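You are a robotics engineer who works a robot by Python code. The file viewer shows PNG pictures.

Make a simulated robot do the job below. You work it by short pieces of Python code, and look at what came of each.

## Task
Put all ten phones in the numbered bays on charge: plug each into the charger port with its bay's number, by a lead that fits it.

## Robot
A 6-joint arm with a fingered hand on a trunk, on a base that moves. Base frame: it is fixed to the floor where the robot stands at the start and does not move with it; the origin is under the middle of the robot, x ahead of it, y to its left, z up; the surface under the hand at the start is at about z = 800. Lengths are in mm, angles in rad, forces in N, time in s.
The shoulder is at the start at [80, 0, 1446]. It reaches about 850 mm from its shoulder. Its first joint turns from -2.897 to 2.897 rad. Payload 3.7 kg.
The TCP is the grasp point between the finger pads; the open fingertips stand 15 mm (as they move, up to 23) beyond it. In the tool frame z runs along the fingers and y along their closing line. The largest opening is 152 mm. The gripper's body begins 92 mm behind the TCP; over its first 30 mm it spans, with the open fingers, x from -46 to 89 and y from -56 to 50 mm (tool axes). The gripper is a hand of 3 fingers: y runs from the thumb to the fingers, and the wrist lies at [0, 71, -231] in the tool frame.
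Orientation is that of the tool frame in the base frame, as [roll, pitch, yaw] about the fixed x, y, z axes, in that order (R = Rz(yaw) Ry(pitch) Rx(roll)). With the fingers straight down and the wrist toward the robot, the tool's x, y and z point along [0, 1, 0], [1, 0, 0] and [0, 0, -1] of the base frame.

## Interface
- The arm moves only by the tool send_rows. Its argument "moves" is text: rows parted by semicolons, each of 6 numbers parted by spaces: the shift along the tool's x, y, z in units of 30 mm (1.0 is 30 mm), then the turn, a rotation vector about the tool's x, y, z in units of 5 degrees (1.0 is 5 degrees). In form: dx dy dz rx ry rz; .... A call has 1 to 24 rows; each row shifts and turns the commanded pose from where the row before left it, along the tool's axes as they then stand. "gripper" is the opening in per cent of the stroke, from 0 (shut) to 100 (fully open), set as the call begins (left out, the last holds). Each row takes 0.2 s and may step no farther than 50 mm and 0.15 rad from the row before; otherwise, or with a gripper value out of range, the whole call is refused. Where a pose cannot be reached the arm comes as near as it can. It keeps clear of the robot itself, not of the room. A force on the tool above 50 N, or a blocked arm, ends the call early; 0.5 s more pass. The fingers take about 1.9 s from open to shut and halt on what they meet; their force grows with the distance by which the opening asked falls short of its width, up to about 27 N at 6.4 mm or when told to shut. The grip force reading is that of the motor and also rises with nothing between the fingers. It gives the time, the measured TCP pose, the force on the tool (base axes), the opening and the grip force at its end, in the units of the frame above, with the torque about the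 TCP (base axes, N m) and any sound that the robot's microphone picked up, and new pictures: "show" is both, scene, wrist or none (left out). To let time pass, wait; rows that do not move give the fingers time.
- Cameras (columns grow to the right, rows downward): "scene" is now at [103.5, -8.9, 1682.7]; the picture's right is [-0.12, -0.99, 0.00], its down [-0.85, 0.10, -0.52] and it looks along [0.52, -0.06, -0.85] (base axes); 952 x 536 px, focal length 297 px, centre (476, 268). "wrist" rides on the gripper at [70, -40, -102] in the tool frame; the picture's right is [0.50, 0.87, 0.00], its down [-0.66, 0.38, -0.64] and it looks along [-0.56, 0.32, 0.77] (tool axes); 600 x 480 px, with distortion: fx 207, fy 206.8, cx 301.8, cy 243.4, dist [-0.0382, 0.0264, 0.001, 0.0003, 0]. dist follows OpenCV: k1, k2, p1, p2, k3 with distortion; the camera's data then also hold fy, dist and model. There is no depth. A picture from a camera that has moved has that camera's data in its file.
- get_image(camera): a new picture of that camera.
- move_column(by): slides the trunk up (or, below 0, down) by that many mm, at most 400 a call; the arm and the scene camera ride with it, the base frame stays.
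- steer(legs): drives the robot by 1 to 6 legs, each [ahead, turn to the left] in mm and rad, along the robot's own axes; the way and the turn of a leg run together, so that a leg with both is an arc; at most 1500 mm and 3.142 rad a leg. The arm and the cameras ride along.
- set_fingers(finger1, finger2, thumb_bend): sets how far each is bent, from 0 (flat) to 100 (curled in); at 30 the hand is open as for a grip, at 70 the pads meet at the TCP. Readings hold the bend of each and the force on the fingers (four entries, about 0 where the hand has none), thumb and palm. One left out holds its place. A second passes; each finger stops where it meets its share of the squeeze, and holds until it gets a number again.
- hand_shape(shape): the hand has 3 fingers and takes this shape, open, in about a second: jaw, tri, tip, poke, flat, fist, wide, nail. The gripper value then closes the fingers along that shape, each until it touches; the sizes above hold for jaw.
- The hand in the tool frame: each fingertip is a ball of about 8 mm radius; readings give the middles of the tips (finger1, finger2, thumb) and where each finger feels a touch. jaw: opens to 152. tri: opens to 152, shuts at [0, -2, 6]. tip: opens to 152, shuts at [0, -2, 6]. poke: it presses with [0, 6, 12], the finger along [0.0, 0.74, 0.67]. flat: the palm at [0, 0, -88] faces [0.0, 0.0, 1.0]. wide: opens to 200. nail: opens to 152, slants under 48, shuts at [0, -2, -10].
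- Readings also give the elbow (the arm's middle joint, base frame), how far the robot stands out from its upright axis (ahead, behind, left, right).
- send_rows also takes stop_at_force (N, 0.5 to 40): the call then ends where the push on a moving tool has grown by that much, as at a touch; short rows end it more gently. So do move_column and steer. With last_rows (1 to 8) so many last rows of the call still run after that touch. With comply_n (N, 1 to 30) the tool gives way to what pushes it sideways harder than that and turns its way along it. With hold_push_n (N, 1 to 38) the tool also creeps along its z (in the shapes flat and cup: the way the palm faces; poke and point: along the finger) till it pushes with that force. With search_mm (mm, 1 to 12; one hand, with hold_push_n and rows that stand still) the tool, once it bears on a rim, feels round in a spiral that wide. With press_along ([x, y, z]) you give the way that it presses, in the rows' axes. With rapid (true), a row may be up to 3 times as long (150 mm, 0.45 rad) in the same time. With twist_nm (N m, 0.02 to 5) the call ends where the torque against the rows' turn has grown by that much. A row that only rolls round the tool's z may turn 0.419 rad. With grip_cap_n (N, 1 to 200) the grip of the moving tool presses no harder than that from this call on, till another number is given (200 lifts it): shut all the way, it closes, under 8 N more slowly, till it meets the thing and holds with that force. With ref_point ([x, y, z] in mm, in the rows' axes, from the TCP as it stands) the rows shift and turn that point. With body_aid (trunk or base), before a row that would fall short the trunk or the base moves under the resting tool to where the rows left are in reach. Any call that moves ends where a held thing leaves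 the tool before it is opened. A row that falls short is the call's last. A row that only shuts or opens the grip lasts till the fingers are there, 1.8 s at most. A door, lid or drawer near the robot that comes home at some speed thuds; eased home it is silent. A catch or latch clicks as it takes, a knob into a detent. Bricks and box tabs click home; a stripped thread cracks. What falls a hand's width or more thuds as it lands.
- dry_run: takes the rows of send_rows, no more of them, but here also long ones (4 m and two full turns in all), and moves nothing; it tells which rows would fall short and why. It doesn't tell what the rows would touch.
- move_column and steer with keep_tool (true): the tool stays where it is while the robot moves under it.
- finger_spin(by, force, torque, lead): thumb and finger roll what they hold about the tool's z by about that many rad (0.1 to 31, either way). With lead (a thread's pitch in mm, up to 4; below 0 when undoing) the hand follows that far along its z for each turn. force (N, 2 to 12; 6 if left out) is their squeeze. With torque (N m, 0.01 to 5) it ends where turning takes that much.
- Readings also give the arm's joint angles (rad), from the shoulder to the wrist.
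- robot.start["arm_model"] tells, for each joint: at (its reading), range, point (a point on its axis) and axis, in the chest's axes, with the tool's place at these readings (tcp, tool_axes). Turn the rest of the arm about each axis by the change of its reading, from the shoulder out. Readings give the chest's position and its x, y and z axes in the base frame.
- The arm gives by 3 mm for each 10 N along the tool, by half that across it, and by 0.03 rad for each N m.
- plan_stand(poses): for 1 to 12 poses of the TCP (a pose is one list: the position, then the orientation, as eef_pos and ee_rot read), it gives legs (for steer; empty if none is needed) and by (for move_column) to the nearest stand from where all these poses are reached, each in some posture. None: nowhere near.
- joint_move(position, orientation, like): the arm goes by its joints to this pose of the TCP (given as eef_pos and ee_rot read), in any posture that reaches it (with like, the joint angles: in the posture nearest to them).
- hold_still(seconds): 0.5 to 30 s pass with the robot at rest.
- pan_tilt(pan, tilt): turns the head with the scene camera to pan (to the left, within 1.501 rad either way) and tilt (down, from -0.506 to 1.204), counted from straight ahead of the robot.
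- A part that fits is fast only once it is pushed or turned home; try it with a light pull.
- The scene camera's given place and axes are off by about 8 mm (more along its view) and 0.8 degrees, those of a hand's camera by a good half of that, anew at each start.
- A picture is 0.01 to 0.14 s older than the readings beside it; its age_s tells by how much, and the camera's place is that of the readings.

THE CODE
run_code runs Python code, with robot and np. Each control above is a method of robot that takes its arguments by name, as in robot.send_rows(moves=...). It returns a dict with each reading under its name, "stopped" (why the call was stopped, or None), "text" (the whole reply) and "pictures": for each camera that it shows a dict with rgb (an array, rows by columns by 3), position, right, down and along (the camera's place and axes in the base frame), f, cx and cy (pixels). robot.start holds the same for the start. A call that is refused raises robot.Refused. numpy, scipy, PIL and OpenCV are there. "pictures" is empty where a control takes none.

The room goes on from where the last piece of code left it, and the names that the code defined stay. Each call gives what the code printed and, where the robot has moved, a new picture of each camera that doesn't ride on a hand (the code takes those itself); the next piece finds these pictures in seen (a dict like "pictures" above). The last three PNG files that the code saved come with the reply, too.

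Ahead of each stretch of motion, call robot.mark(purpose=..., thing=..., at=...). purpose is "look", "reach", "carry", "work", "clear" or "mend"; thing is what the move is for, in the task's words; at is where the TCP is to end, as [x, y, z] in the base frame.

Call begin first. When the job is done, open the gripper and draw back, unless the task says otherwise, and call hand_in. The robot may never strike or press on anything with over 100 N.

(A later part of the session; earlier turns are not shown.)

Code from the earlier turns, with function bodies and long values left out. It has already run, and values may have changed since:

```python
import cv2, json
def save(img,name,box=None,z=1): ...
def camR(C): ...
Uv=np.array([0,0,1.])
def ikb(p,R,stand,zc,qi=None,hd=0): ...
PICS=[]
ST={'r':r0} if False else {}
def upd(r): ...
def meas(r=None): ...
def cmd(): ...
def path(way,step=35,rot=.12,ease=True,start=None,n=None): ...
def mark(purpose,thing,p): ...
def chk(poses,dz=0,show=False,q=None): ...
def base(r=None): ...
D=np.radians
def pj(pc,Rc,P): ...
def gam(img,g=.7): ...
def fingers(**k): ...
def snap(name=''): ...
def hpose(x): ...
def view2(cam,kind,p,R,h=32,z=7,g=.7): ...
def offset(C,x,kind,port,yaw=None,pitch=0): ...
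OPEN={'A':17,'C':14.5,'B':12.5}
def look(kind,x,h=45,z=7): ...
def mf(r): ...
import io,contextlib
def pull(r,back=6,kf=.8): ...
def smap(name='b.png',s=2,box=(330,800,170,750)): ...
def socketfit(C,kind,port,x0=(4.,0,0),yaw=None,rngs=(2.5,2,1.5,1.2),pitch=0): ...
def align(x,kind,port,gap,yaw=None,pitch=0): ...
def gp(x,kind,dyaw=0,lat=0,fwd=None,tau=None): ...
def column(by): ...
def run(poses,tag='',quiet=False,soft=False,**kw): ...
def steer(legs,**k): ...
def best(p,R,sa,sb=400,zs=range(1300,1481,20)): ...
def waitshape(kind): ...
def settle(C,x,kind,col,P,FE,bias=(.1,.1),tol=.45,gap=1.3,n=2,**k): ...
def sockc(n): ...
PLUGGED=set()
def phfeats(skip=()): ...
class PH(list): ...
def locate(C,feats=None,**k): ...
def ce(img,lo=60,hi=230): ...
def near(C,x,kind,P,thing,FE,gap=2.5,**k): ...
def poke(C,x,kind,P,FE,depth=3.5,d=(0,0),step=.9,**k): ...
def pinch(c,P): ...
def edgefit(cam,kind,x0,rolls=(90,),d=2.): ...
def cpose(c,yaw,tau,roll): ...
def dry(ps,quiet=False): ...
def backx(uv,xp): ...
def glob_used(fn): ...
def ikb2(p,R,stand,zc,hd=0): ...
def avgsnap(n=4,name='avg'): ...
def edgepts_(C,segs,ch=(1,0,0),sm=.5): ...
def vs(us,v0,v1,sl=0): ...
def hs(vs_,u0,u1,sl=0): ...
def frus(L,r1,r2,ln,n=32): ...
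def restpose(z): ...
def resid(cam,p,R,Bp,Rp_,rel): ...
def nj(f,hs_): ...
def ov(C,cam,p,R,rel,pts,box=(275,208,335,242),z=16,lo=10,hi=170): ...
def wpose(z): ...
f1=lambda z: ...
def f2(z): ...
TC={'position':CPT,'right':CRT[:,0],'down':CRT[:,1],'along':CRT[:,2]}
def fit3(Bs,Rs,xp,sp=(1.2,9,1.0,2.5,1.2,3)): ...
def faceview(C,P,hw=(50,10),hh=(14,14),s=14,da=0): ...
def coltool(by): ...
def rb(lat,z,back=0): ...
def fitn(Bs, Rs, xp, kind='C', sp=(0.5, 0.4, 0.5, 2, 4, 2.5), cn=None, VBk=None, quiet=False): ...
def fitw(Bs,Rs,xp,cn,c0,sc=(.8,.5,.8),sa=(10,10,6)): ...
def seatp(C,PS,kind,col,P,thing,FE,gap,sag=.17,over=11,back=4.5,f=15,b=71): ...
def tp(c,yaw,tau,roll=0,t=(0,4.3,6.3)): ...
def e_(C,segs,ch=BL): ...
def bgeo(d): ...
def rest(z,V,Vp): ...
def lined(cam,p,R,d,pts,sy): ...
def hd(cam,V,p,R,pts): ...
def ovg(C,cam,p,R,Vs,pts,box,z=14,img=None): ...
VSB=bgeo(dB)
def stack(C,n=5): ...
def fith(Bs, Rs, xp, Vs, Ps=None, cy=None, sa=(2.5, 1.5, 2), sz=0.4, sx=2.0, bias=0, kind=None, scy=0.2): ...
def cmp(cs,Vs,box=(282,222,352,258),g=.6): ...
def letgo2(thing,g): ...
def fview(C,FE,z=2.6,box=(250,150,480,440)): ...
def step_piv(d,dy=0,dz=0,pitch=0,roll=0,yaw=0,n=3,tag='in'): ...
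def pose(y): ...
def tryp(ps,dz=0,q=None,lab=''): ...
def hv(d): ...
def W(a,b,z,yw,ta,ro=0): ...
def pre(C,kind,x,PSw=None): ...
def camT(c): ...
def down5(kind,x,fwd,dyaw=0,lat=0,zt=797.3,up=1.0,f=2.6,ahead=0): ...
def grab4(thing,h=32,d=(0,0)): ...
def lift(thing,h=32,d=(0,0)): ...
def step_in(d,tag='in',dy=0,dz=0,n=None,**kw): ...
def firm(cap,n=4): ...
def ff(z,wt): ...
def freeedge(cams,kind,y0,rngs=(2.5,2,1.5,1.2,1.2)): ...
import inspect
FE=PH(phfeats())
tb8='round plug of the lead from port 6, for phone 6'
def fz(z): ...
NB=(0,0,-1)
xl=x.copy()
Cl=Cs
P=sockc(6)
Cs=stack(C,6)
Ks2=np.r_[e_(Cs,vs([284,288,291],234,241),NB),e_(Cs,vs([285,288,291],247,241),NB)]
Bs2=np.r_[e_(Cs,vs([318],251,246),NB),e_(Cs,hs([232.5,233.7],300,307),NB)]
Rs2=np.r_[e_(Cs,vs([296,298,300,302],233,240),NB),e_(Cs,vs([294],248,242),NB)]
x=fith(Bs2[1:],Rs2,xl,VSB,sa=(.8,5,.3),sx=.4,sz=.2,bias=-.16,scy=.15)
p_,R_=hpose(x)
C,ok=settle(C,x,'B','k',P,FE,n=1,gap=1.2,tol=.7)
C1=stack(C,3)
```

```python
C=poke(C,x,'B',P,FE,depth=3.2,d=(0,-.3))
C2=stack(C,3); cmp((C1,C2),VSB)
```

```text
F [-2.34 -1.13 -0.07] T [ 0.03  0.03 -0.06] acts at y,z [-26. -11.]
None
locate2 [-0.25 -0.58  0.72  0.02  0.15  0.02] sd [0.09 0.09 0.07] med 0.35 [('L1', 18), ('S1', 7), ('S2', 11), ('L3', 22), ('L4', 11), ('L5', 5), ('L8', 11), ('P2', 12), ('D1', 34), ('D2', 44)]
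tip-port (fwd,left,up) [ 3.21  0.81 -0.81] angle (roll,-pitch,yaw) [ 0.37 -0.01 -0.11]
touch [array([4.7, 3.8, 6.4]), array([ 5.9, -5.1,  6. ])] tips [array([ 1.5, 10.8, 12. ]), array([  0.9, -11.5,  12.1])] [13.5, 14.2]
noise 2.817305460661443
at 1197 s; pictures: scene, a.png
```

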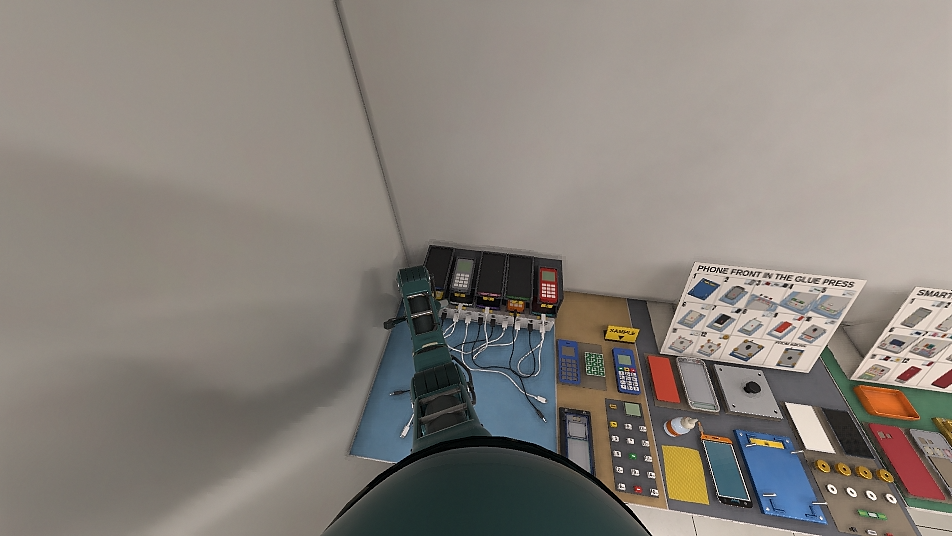

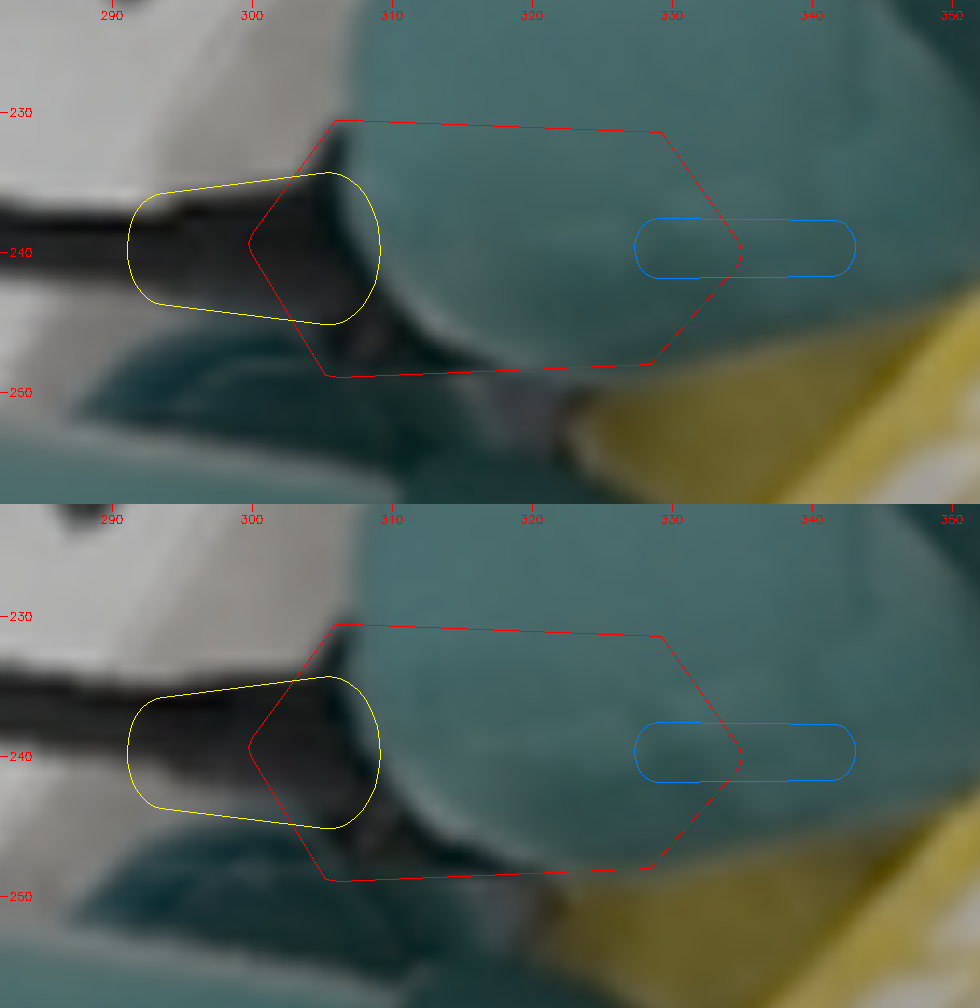

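```python
C=step_in(3.2,dy=-1.4,dz=1.2)
C3=stack(C,3); cmp((C2,C3),VSB)
```

```text
F [-2.95  0.41 -0.76] T [0.01 0.01 0.01] acts at y,z [ 3. -3.]
None [14.8, 14.7] [73.0, 73.0] [array([5.8, 4.2, 6.4]), array([ 6.4, -4.9,  6. ])] [array([ 0.8, 10.8, 11. ]), array([  0.9, -11.5,  12.1])]
tip-port (fwd,left,up) [ 4.43 -0.53  0.75] angle (roll,-pitch,yaw) [ 0.34  0.04 -0.05]
noise 4.068248324966625
at 1201 s; pictures: scene, a.png
```

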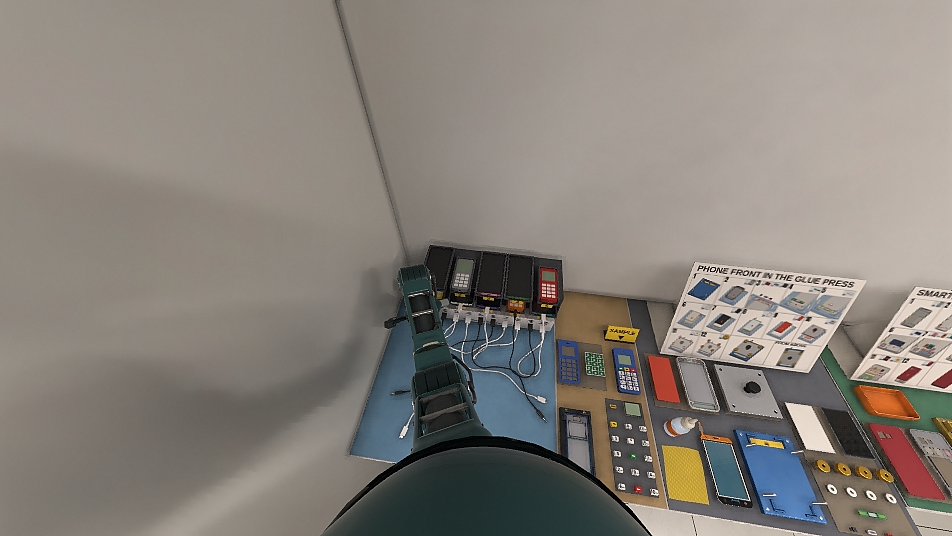

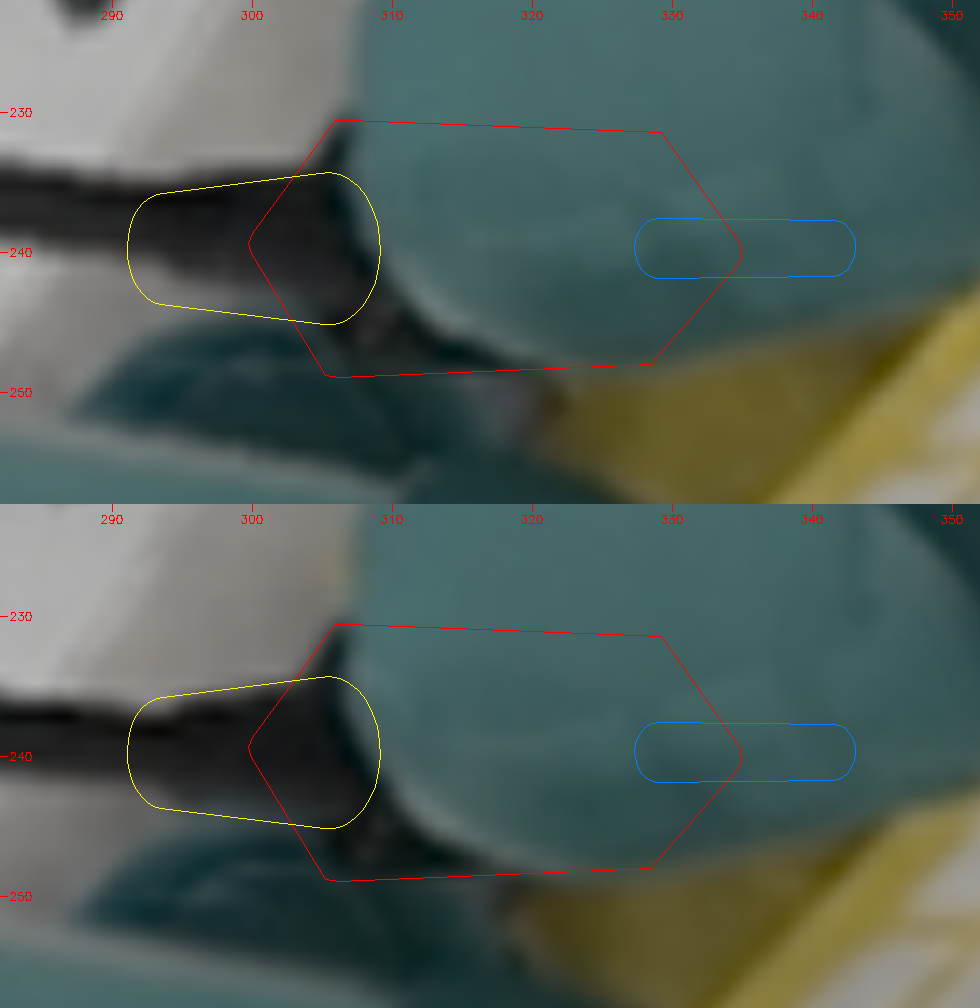

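```python
C=step_in(6.5,dy=.3,dz=-.2,n=5)
C4=stack(C,3); cmp((C3,C4),VSB)
```

```text
F [-7.39 -0.27 -0.08] T [-0.   -0.02 -0.02] acts at y,z [-3.  3.]
None [16.4, 16.7] [73.0, 73.0] [array([5.3, 4.3, 6.5]), array([ 5.7, -4.6,  5.6])] [array([ 0.8, 10.8, 11. ]), array([  0.9, -11.5,  12.1])]
tip-port (fwd,left,up) [ 9.25 -0.5  -0.12] angle (roll,-pitch,yaw) [ 0.26  0.1  -0.16]
noise 2.0099928242412104
at 1203 s; pictures: scene, a.png
```

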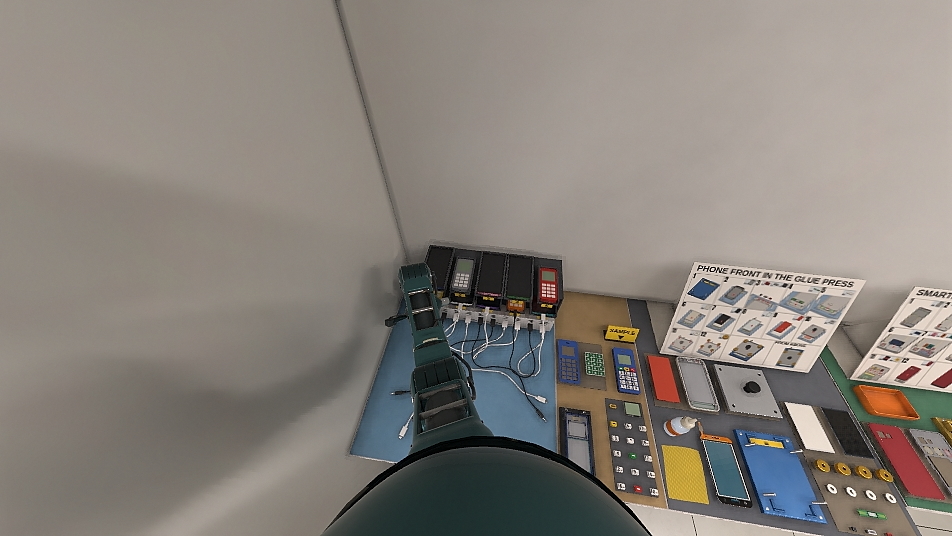

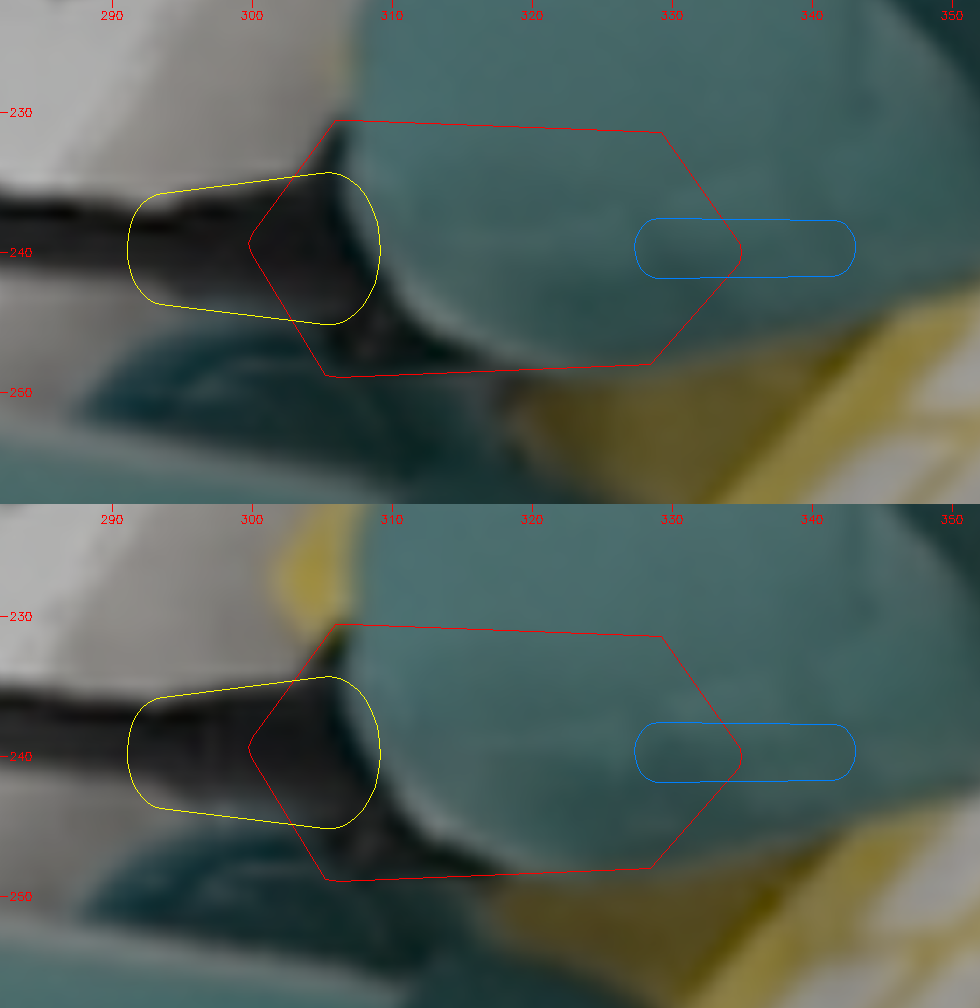

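```python
C=step_in(7.0,dy=.1,dz=.8,n=6)
C5_=stack(C,3); cmp((C4,C5_),VSB)
```

```text
{'heard': 'snap'}
F [-9.81  1.32 -0.95] T [ 0.01 -0.08 -0.02] acts at y,z [-2.  9.]
snap [19.2, 18.2] [73.0, 73.0] [array([5.4, 4. , 5.7]), array([ 5.6, -5.1,  5.7])] [array([ 1.2, 10.7, 11.8]), array([  0.9, -11.5,  12.1])]
tip-port (fwd,left,up) [15.56 -0.94  0.34] angle (roll,-pitch,yaw) [ 0.22  0.17 -0.06]
noise 1.77492015402243
at 1205 s; pictures: scene, a.png
```

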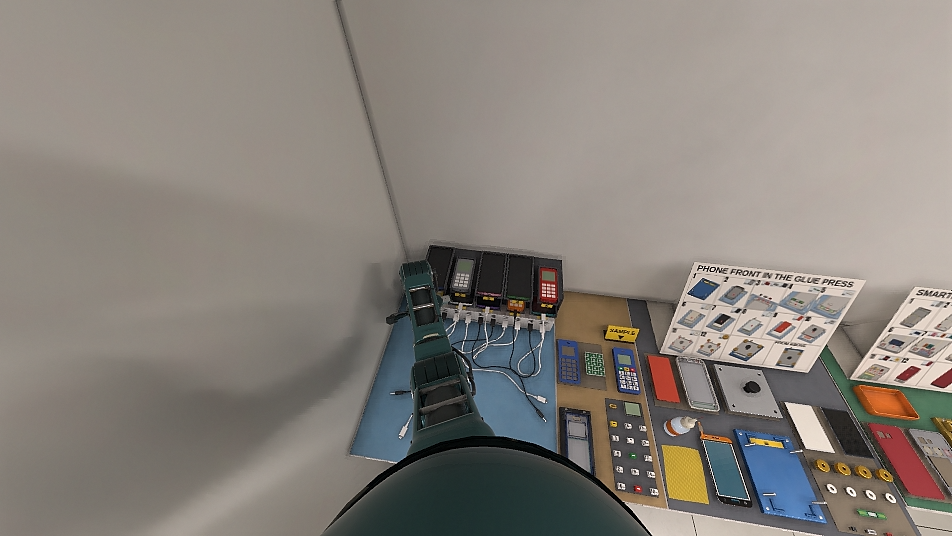

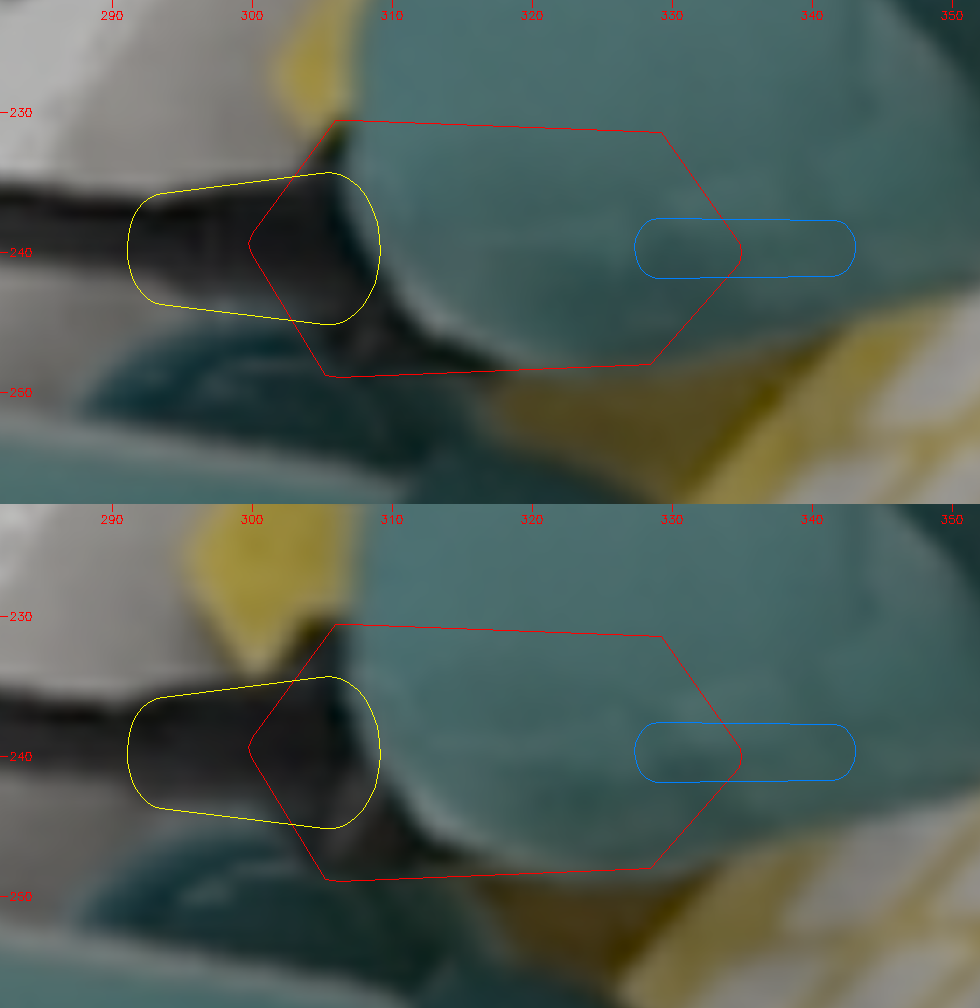

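```python
r=pull(ST['r'],4,kf=.62)
r=letgo2(tb8,OPEN['B'])
C=snap('after6'); locate(C,FE,quiet=True)
with contextlib.redirect_stdout(io.StringIO()): y6,PS6=socketfit(C,'B',P,(0.3,0,0),rngs=(2.5,1.8,1.2))
print(y6)
save(np.hstack([view2(C['cam'],'B',*PS6,h=40,z=9),cv2.resize(gam(C['rgb'],.8),(900,720),interpolation=cv2.INTER_CUBIC)]),'a.png')
S=smap()
```

```text
pull t 1206.5 stop None p [729.06 592.2  903.2 ] err [4.56 0.   0.92] rerr [-0.   -0.22 -0.04] F [ 3.78 -0.01 -1.2 ] ff [11.5, 11.0, 0.0, 0.1, 0.0, 0.0] zc 1450.7
pull force [ 3.67  0.46 -0.44] None
let go t 1208.6 stop None p [714.89 593.17 929.7 ] err [ 0.92  0.53 -1.36] rerr [-0.12 -0.1  -0.21] F [-1.09 -0.42 -0.3 ] ff [0.1, 0.0, 0.0, 0.0, 0.0, 0.1] zc 1450.7
[ 1.36 -0.57 -1.89 -0.04  0.03 -8.93]
at 1209 s; pictures: scene, a.png, b.png
```

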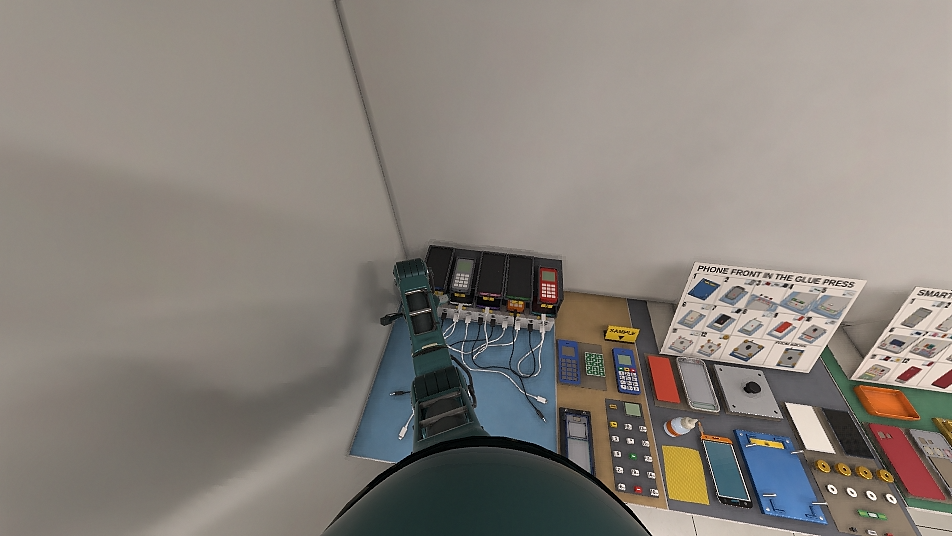

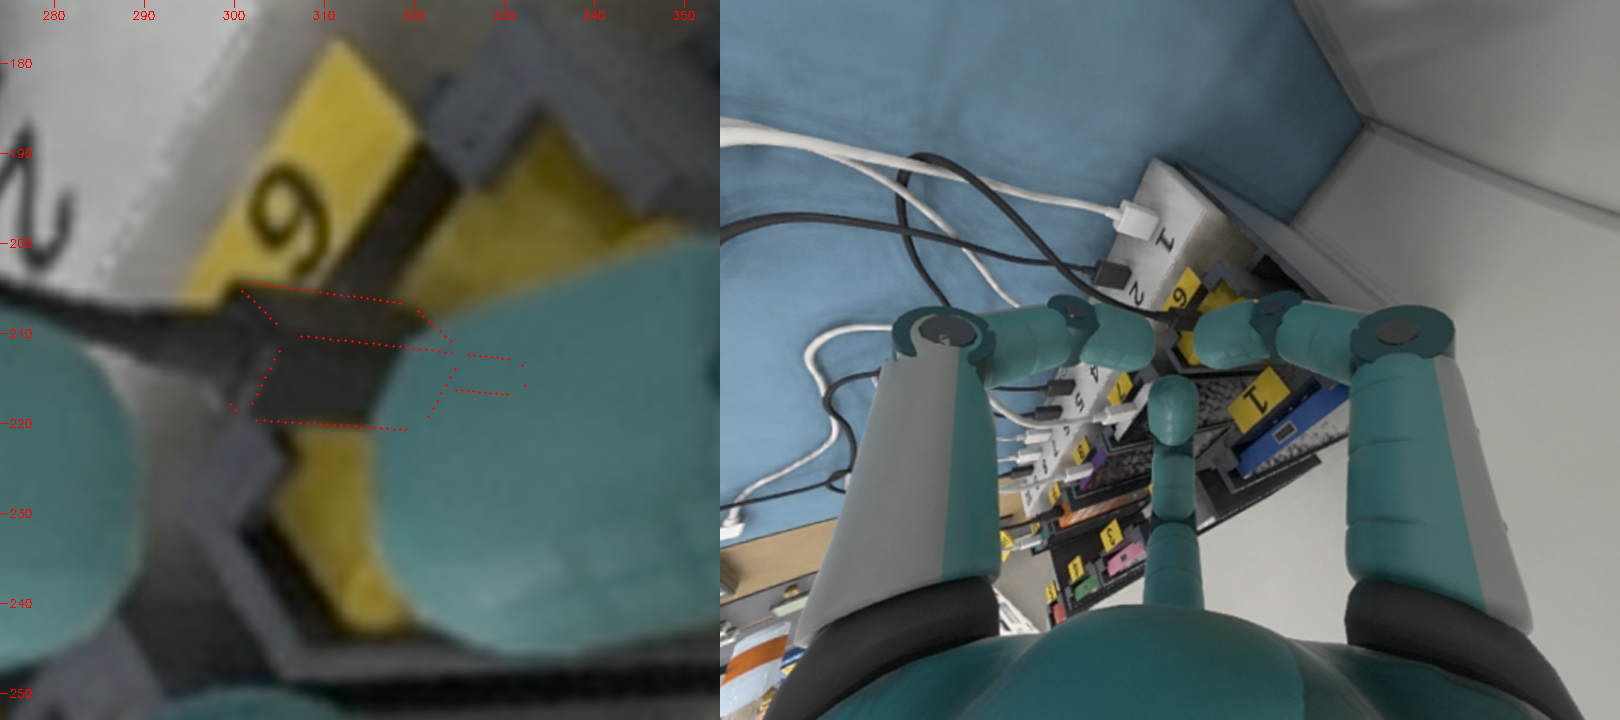

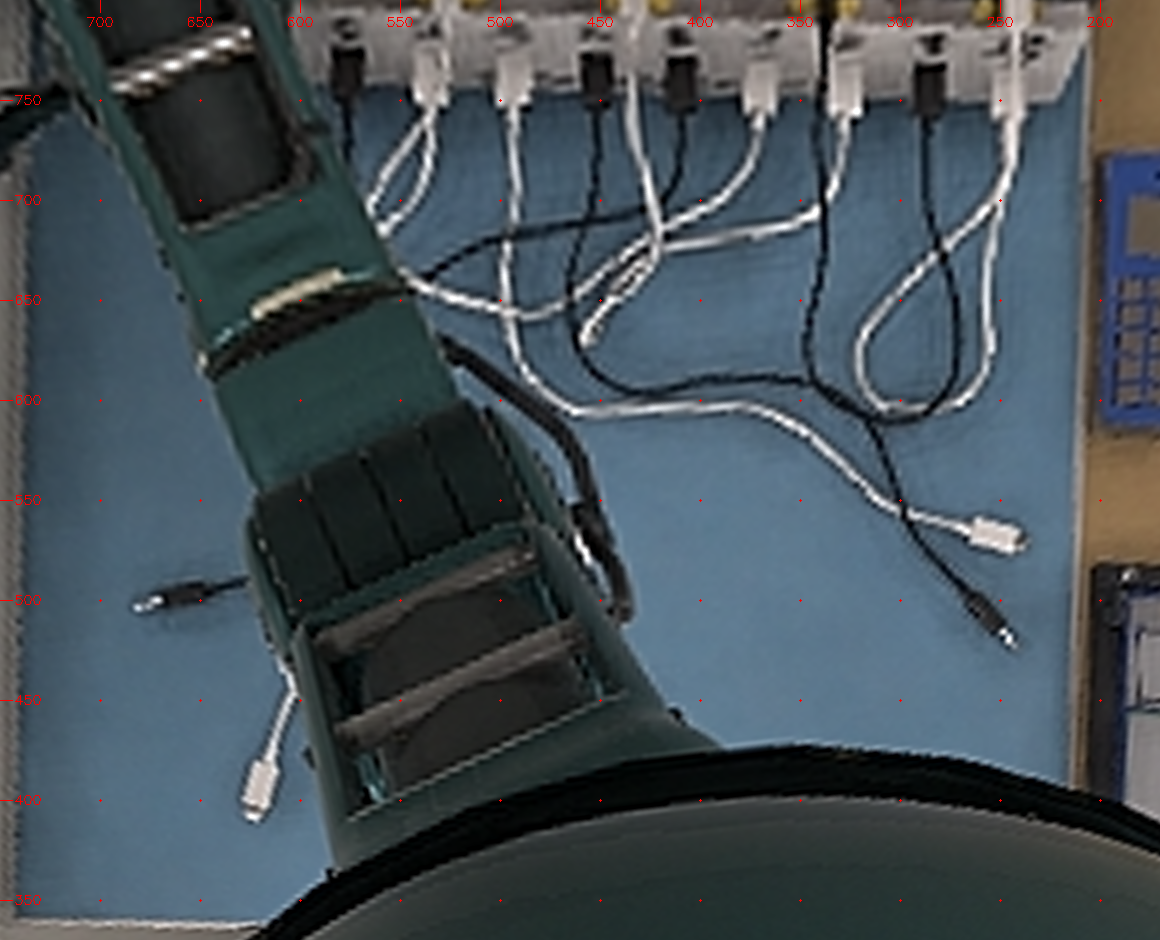

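```python
PLUGGED.add(6); FE=PH(phfeats())
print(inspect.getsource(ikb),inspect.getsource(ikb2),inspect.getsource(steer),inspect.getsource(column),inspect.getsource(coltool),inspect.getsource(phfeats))
items={'B4':('B',(485,250,-135),5),'C6':('C',(528,238,-100),4),'C2':('C',(392,620,165),3),'B10':('B',(499,665,100),2),'C1':('C',(435,405,-125),1)}
for k,(kd,q,n) in items.items():
    G=gp(np.array([q[0],q[1],D(q[2])]),kd,fwd=19); xh=np.array([20,0,6.5,0,-2,0.])
    T0=align(xh,kd,sockc(n),14); T1=align(xh,kd,sockc(n),-12)
    for sa in (173,130,100,70):
        print(k,sa,'pick',best(*G,sa),'front',best(*T0,sa),'in',best(*T1,sa),'up',best(T1[0]+[-15,0,30],T1[1],sa))
```

```text
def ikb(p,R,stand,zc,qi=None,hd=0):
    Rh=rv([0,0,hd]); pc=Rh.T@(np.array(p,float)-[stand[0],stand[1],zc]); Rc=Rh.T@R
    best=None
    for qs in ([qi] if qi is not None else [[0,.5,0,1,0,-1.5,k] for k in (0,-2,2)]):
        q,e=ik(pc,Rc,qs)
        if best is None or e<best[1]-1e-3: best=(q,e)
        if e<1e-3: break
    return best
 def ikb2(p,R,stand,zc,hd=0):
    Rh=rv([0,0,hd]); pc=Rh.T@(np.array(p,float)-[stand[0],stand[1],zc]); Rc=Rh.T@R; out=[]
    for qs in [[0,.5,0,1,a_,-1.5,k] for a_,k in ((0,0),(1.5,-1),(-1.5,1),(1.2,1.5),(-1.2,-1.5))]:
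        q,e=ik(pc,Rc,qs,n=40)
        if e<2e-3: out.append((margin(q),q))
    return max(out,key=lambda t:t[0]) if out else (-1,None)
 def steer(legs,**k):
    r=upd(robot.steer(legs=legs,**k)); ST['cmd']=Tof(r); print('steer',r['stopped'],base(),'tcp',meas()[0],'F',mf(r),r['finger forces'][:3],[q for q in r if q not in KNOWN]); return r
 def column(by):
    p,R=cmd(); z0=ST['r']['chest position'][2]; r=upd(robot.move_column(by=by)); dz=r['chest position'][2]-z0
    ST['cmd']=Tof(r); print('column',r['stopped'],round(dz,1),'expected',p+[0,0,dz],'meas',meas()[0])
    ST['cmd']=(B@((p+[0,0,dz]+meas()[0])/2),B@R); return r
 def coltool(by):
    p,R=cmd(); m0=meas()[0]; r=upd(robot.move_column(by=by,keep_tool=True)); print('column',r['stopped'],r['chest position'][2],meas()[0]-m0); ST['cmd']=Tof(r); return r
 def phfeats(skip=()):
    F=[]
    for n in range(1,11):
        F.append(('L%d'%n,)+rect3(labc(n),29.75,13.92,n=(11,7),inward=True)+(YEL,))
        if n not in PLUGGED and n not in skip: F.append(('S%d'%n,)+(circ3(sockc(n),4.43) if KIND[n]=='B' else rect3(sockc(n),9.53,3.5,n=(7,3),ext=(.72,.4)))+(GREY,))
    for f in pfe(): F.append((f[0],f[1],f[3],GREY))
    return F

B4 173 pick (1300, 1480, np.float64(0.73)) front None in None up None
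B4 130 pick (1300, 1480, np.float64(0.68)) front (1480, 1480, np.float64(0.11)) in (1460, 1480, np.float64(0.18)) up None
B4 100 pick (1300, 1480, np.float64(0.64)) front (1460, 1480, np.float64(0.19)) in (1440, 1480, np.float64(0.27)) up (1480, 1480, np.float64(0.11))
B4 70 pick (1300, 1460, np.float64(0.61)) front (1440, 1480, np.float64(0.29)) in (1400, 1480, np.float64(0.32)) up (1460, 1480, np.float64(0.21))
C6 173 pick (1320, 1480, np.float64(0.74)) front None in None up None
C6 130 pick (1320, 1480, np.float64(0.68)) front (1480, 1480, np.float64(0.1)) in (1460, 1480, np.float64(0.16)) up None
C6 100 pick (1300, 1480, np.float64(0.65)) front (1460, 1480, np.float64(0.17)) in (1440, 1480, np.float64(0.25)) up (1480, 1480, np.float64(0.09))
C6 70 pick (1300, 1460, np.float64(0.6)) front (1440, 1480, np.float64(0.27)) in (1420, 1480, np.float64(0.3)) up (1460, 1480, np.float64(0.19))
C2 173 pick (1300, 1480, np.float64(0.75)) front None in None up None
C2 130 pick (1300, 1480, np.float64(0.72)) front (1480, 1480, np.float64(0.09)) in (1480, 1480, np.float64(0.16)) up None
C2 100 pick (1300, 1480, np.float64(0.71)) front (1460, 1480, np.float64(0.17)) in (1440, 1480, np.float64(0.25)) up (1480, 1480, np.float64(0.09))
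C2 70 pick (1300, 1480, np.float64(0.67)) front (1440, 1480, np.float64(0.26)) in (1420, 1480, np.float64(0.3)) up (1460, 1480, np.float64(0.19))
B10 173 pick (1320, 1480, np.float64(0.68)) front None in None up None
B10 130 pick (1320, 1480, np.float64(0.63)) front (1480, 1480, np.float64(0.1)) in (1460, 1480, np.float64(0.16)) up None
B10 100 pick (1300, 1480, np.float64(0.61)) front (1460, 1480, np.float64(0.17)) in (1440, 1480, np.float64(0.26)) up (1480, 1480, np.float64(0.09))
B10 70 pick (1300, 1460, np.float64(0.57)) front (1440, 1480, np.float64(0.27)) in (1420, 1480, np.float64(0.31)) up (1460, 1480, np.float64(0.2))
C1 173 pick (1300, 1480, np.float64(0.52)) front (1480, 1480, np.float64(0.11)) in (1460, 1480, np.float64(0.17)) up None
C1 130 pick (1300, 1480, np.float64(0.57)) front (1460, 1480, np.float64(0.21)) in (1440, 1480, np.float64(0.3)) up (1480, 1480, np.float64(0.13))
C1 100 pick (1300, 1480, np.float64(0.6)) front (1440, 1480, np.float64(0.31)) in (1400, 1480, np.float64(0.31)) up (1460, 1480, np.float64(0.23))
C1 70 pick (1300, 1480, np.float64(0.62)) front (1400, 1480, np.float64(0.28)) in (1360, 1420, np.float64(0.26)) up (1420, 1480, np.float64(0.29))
at 1209 s; pictures: none, as the robot has not moved
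```

```python
for sa in (100,92,85):
  for k,(kd,q,n) in items.items():
    G=gp(np.array([q[0],q[1],D(q[2])]),kd,fwd=19); xh=np.array([20,0,6.5,0,-2,0.])
    T0=align(xh,kd,sockc(n),14); T1=align(xh,kd,sockc(n),-12)
    m=lambda T: round(float(ikb2(T[0],T[1],(sa,398),1478)[0]),2)
    print(sa,k,m(G),m(T0),m(T1),m((T1[0]+[-15,0,30],T1[1])))
print(base(),ST['r']['chest position'])
```

```text
100 B4 0.31 0.18 0.26 0.1
100 C6 0.37 0.16 0.25 0.08
100 C2 0.46 0.16 0.24 0.08
100 B10 0.3 0.17 0.25 0.09
100 C1 0.59 0.31 0.17 0.23
92 B4 0.24 0.2 0.3 0.12
92 C6 0.3 0.19 0.28 0.11
92 C2 0.41 0.18 0.27 0.1
92 B10 0.23 0.19 0.28 0.11
92 C1 0.6 0.34 0.01 0.26
85 B4 0.16 0.22 0.33 0.15
85 C6 0.24 0.21 0.31 0.13
85 C2 0.37 0.2 0.3 0.13
85 B10 0.15 0.21 0.32 0.14
85 C1 0.6 0.31 -1.0 0.29
(array([172.03, 401.15]), np.float64(1.1921646743305645)) [420.0, 107.3, 1450.7]
at 1209 s; pictures: none, as the robot has not moved
```

```python
tb10='round plug of the lead from port 2, for phone 2'
p,R=cmd(); mark('reach',tb10,p+[-76,0,28])
r=steer([[-76,0]])
r=column(28)
print(ST['r']['chest position'])
C=snap('back'); save(gam(C['rgb'],.8),'a.png',z=2); S=smap()
```

```text
steer None (array([ 92.84, 393.86]), np.float64(1.134868894817482)) tcp [638.8  591.69 931.1 ] F [ 0.68  0.23 -0.1 ] [0.1, 0.1, 0.1] []
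column None 25.5 expected [638.8  591.69 956.6 ] meas [637.99 590.8  956.4 ]
[371.3, 167.7, 1475.5]
at 1211 s; pictures: scene, a.png, b.png
```

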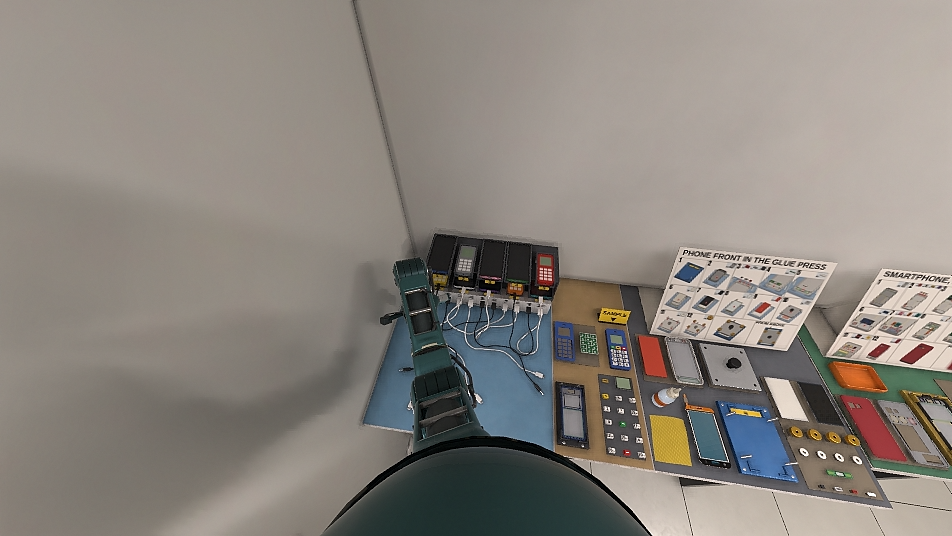

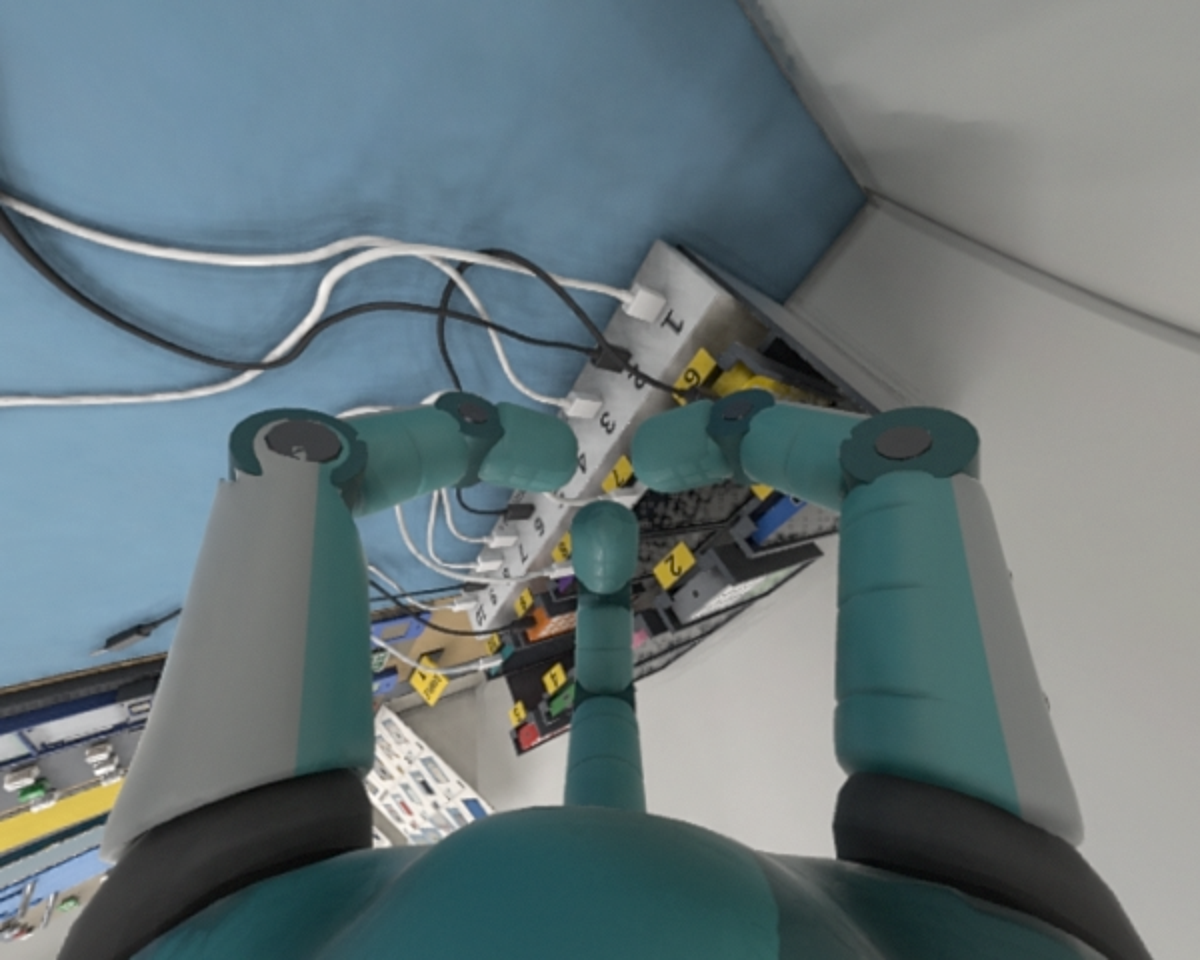

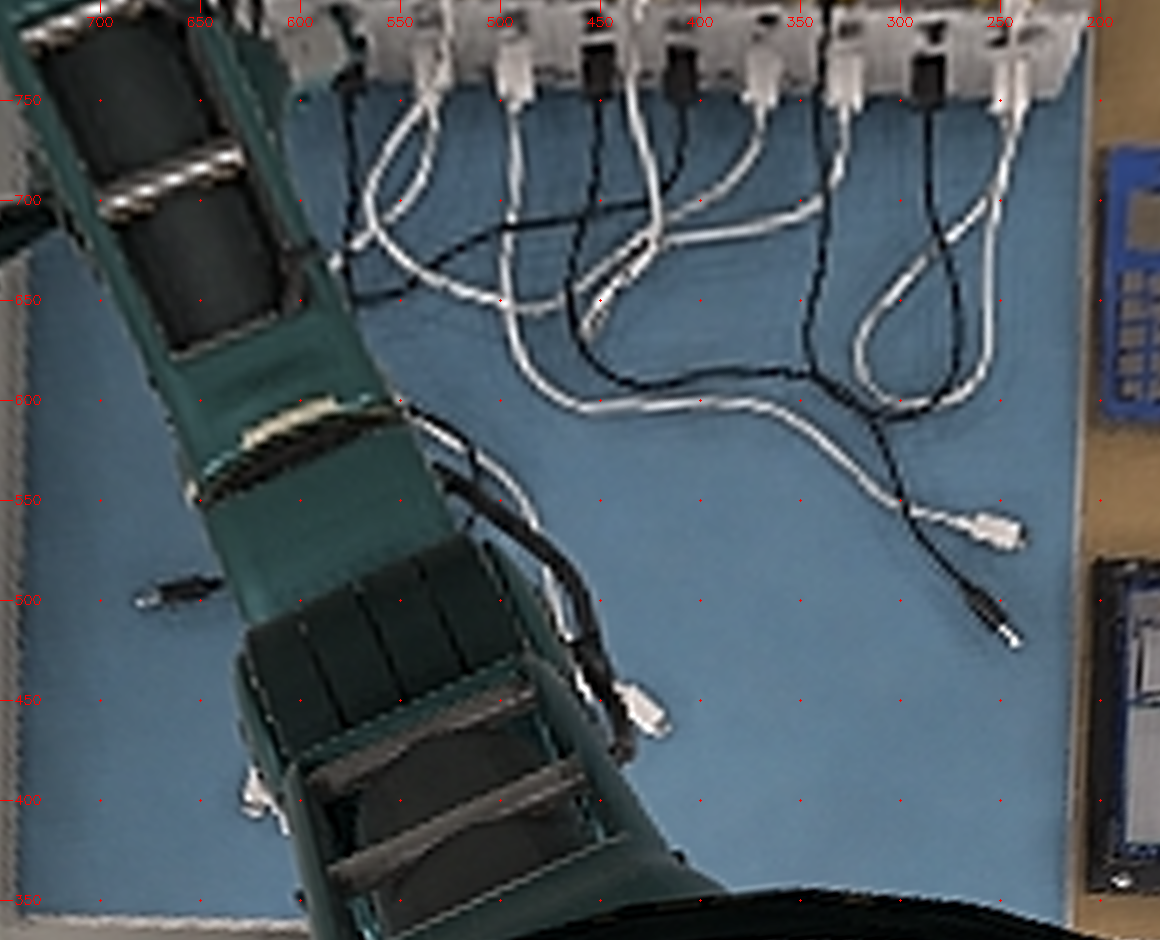

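```python
xb=np.array([495,660,D(102)])
G=gp(xb,'B',fwd=21); H=(G[0]+Uv*31,G[1])
ps=path([W(575,612,920,45,35),W(515,632,862,90,34),H],rot=.12)
print(len(ps),chk(ps)[:2])
if dry(ps):
    mark('reach',tb10,H[0]); r=run(ps,'hover')
    waitshape('B'); fingers(thumb_bend=100)
    xb=look('B',xb)
```

```text
17 (np.float64(0.155), np.float64(0.0))
dry: ok
hover t 1215.1 stop None p [498.67 640.46 829.1 ] err [-0.7  1.   2.5] rerr [-0.08  0.16  0.22] F [ 0.07  0.58 -0.1 ] ff [0.1, 0.1, 0.1, 0.1, 0.1, 0.0] zc 1475.5
fingers None [71.0, 71.0, 100.0] [(17.5, -10.2), (18.6, -10.2), (-28.3, -39.8)] [0.0, 0.0, 0.0, 0.2, 0.0, 0.1]
plug [496.78 655.91] 103.2 shift [ 1.78 -4.09] 0.8 115 121
at 1216 s; pictures: scene, a.png
```

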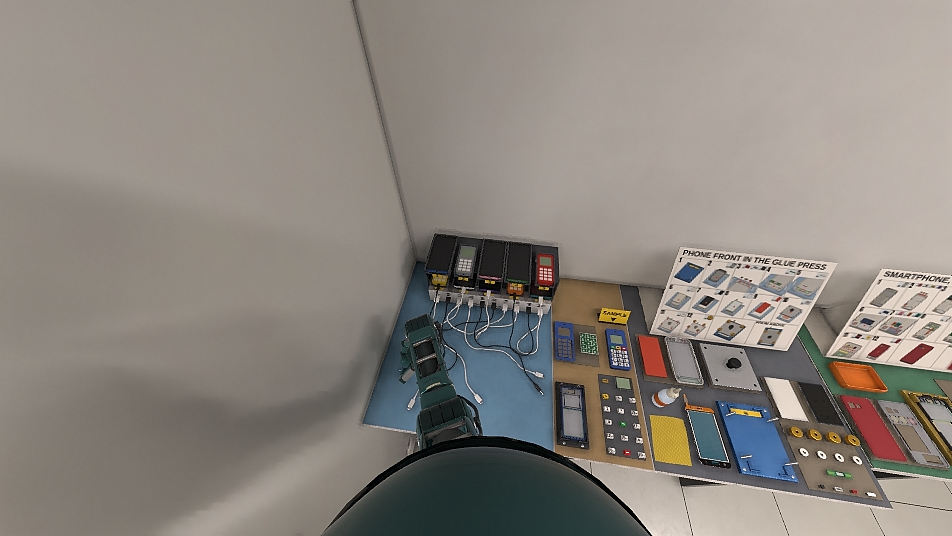

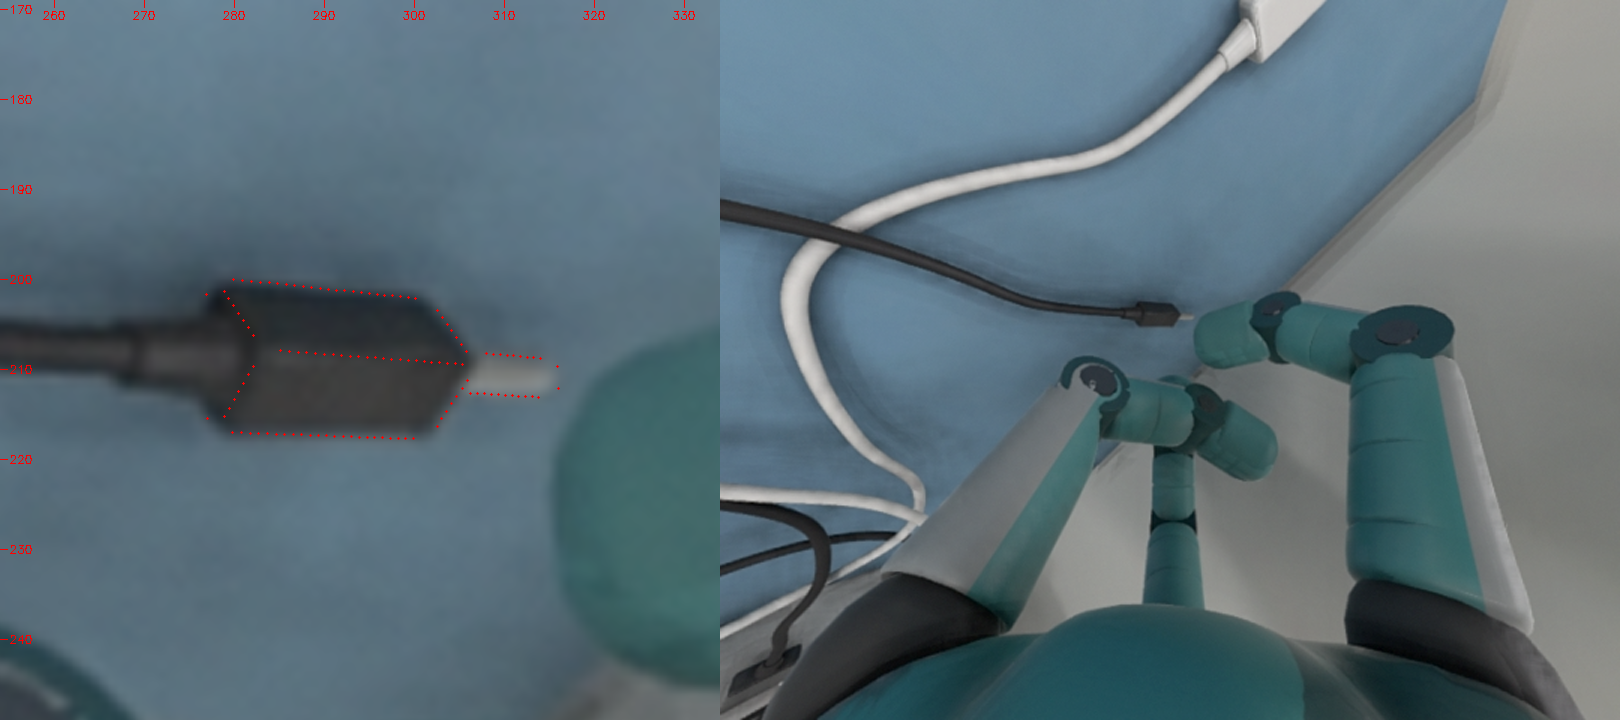

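```python
C=PICS[-1]; yb,PSb=edgefit(C['cam'],'B',xb,rolls=(0,),d=1.)
xb=yb[:3].copy()
G=gp(xb,'B',fwd=21.3); mark('reach',tb10,G[0])
Cpre=down5('B',xb,21.3,zt=798.5,up=1.2,lat=-.6)
xpre=pre(Cpre,'B',xb)
```

```text
[(np.float64(77.4), [496.7, 655.2, 102.3, 1.8, -3.7]), (np.float64(77.0), [496.6, 655.2, 102.0, 2.2, -4.3]), (np.float64(77.0), [496.6, 655.2, 102.0, 2.2, -4.3])]
{'a touch in row 7; it went on from row 8': ''}
touch t 1220.2 stop None p [502.31 633.23 798.3 ] err [ 0.52 -1.33  3.8 ] rerr [-0.08  0.16 -0.13] F [0.28 0.04 0.2 ] ff [0.1, 0.1, 0.0, 0.0, 0.0, 0.1] zc 1476.8
z 797.9 [0.1, 0.1] [] [array([ 2.8, 15. , 13.4]), array([  2.5, -16.4,  13.2])]
xpre [22.68  1.88  7.64  0.16 -4.01 -0.17]
at 1220 s; pictures: scene, b.png, a.png
```

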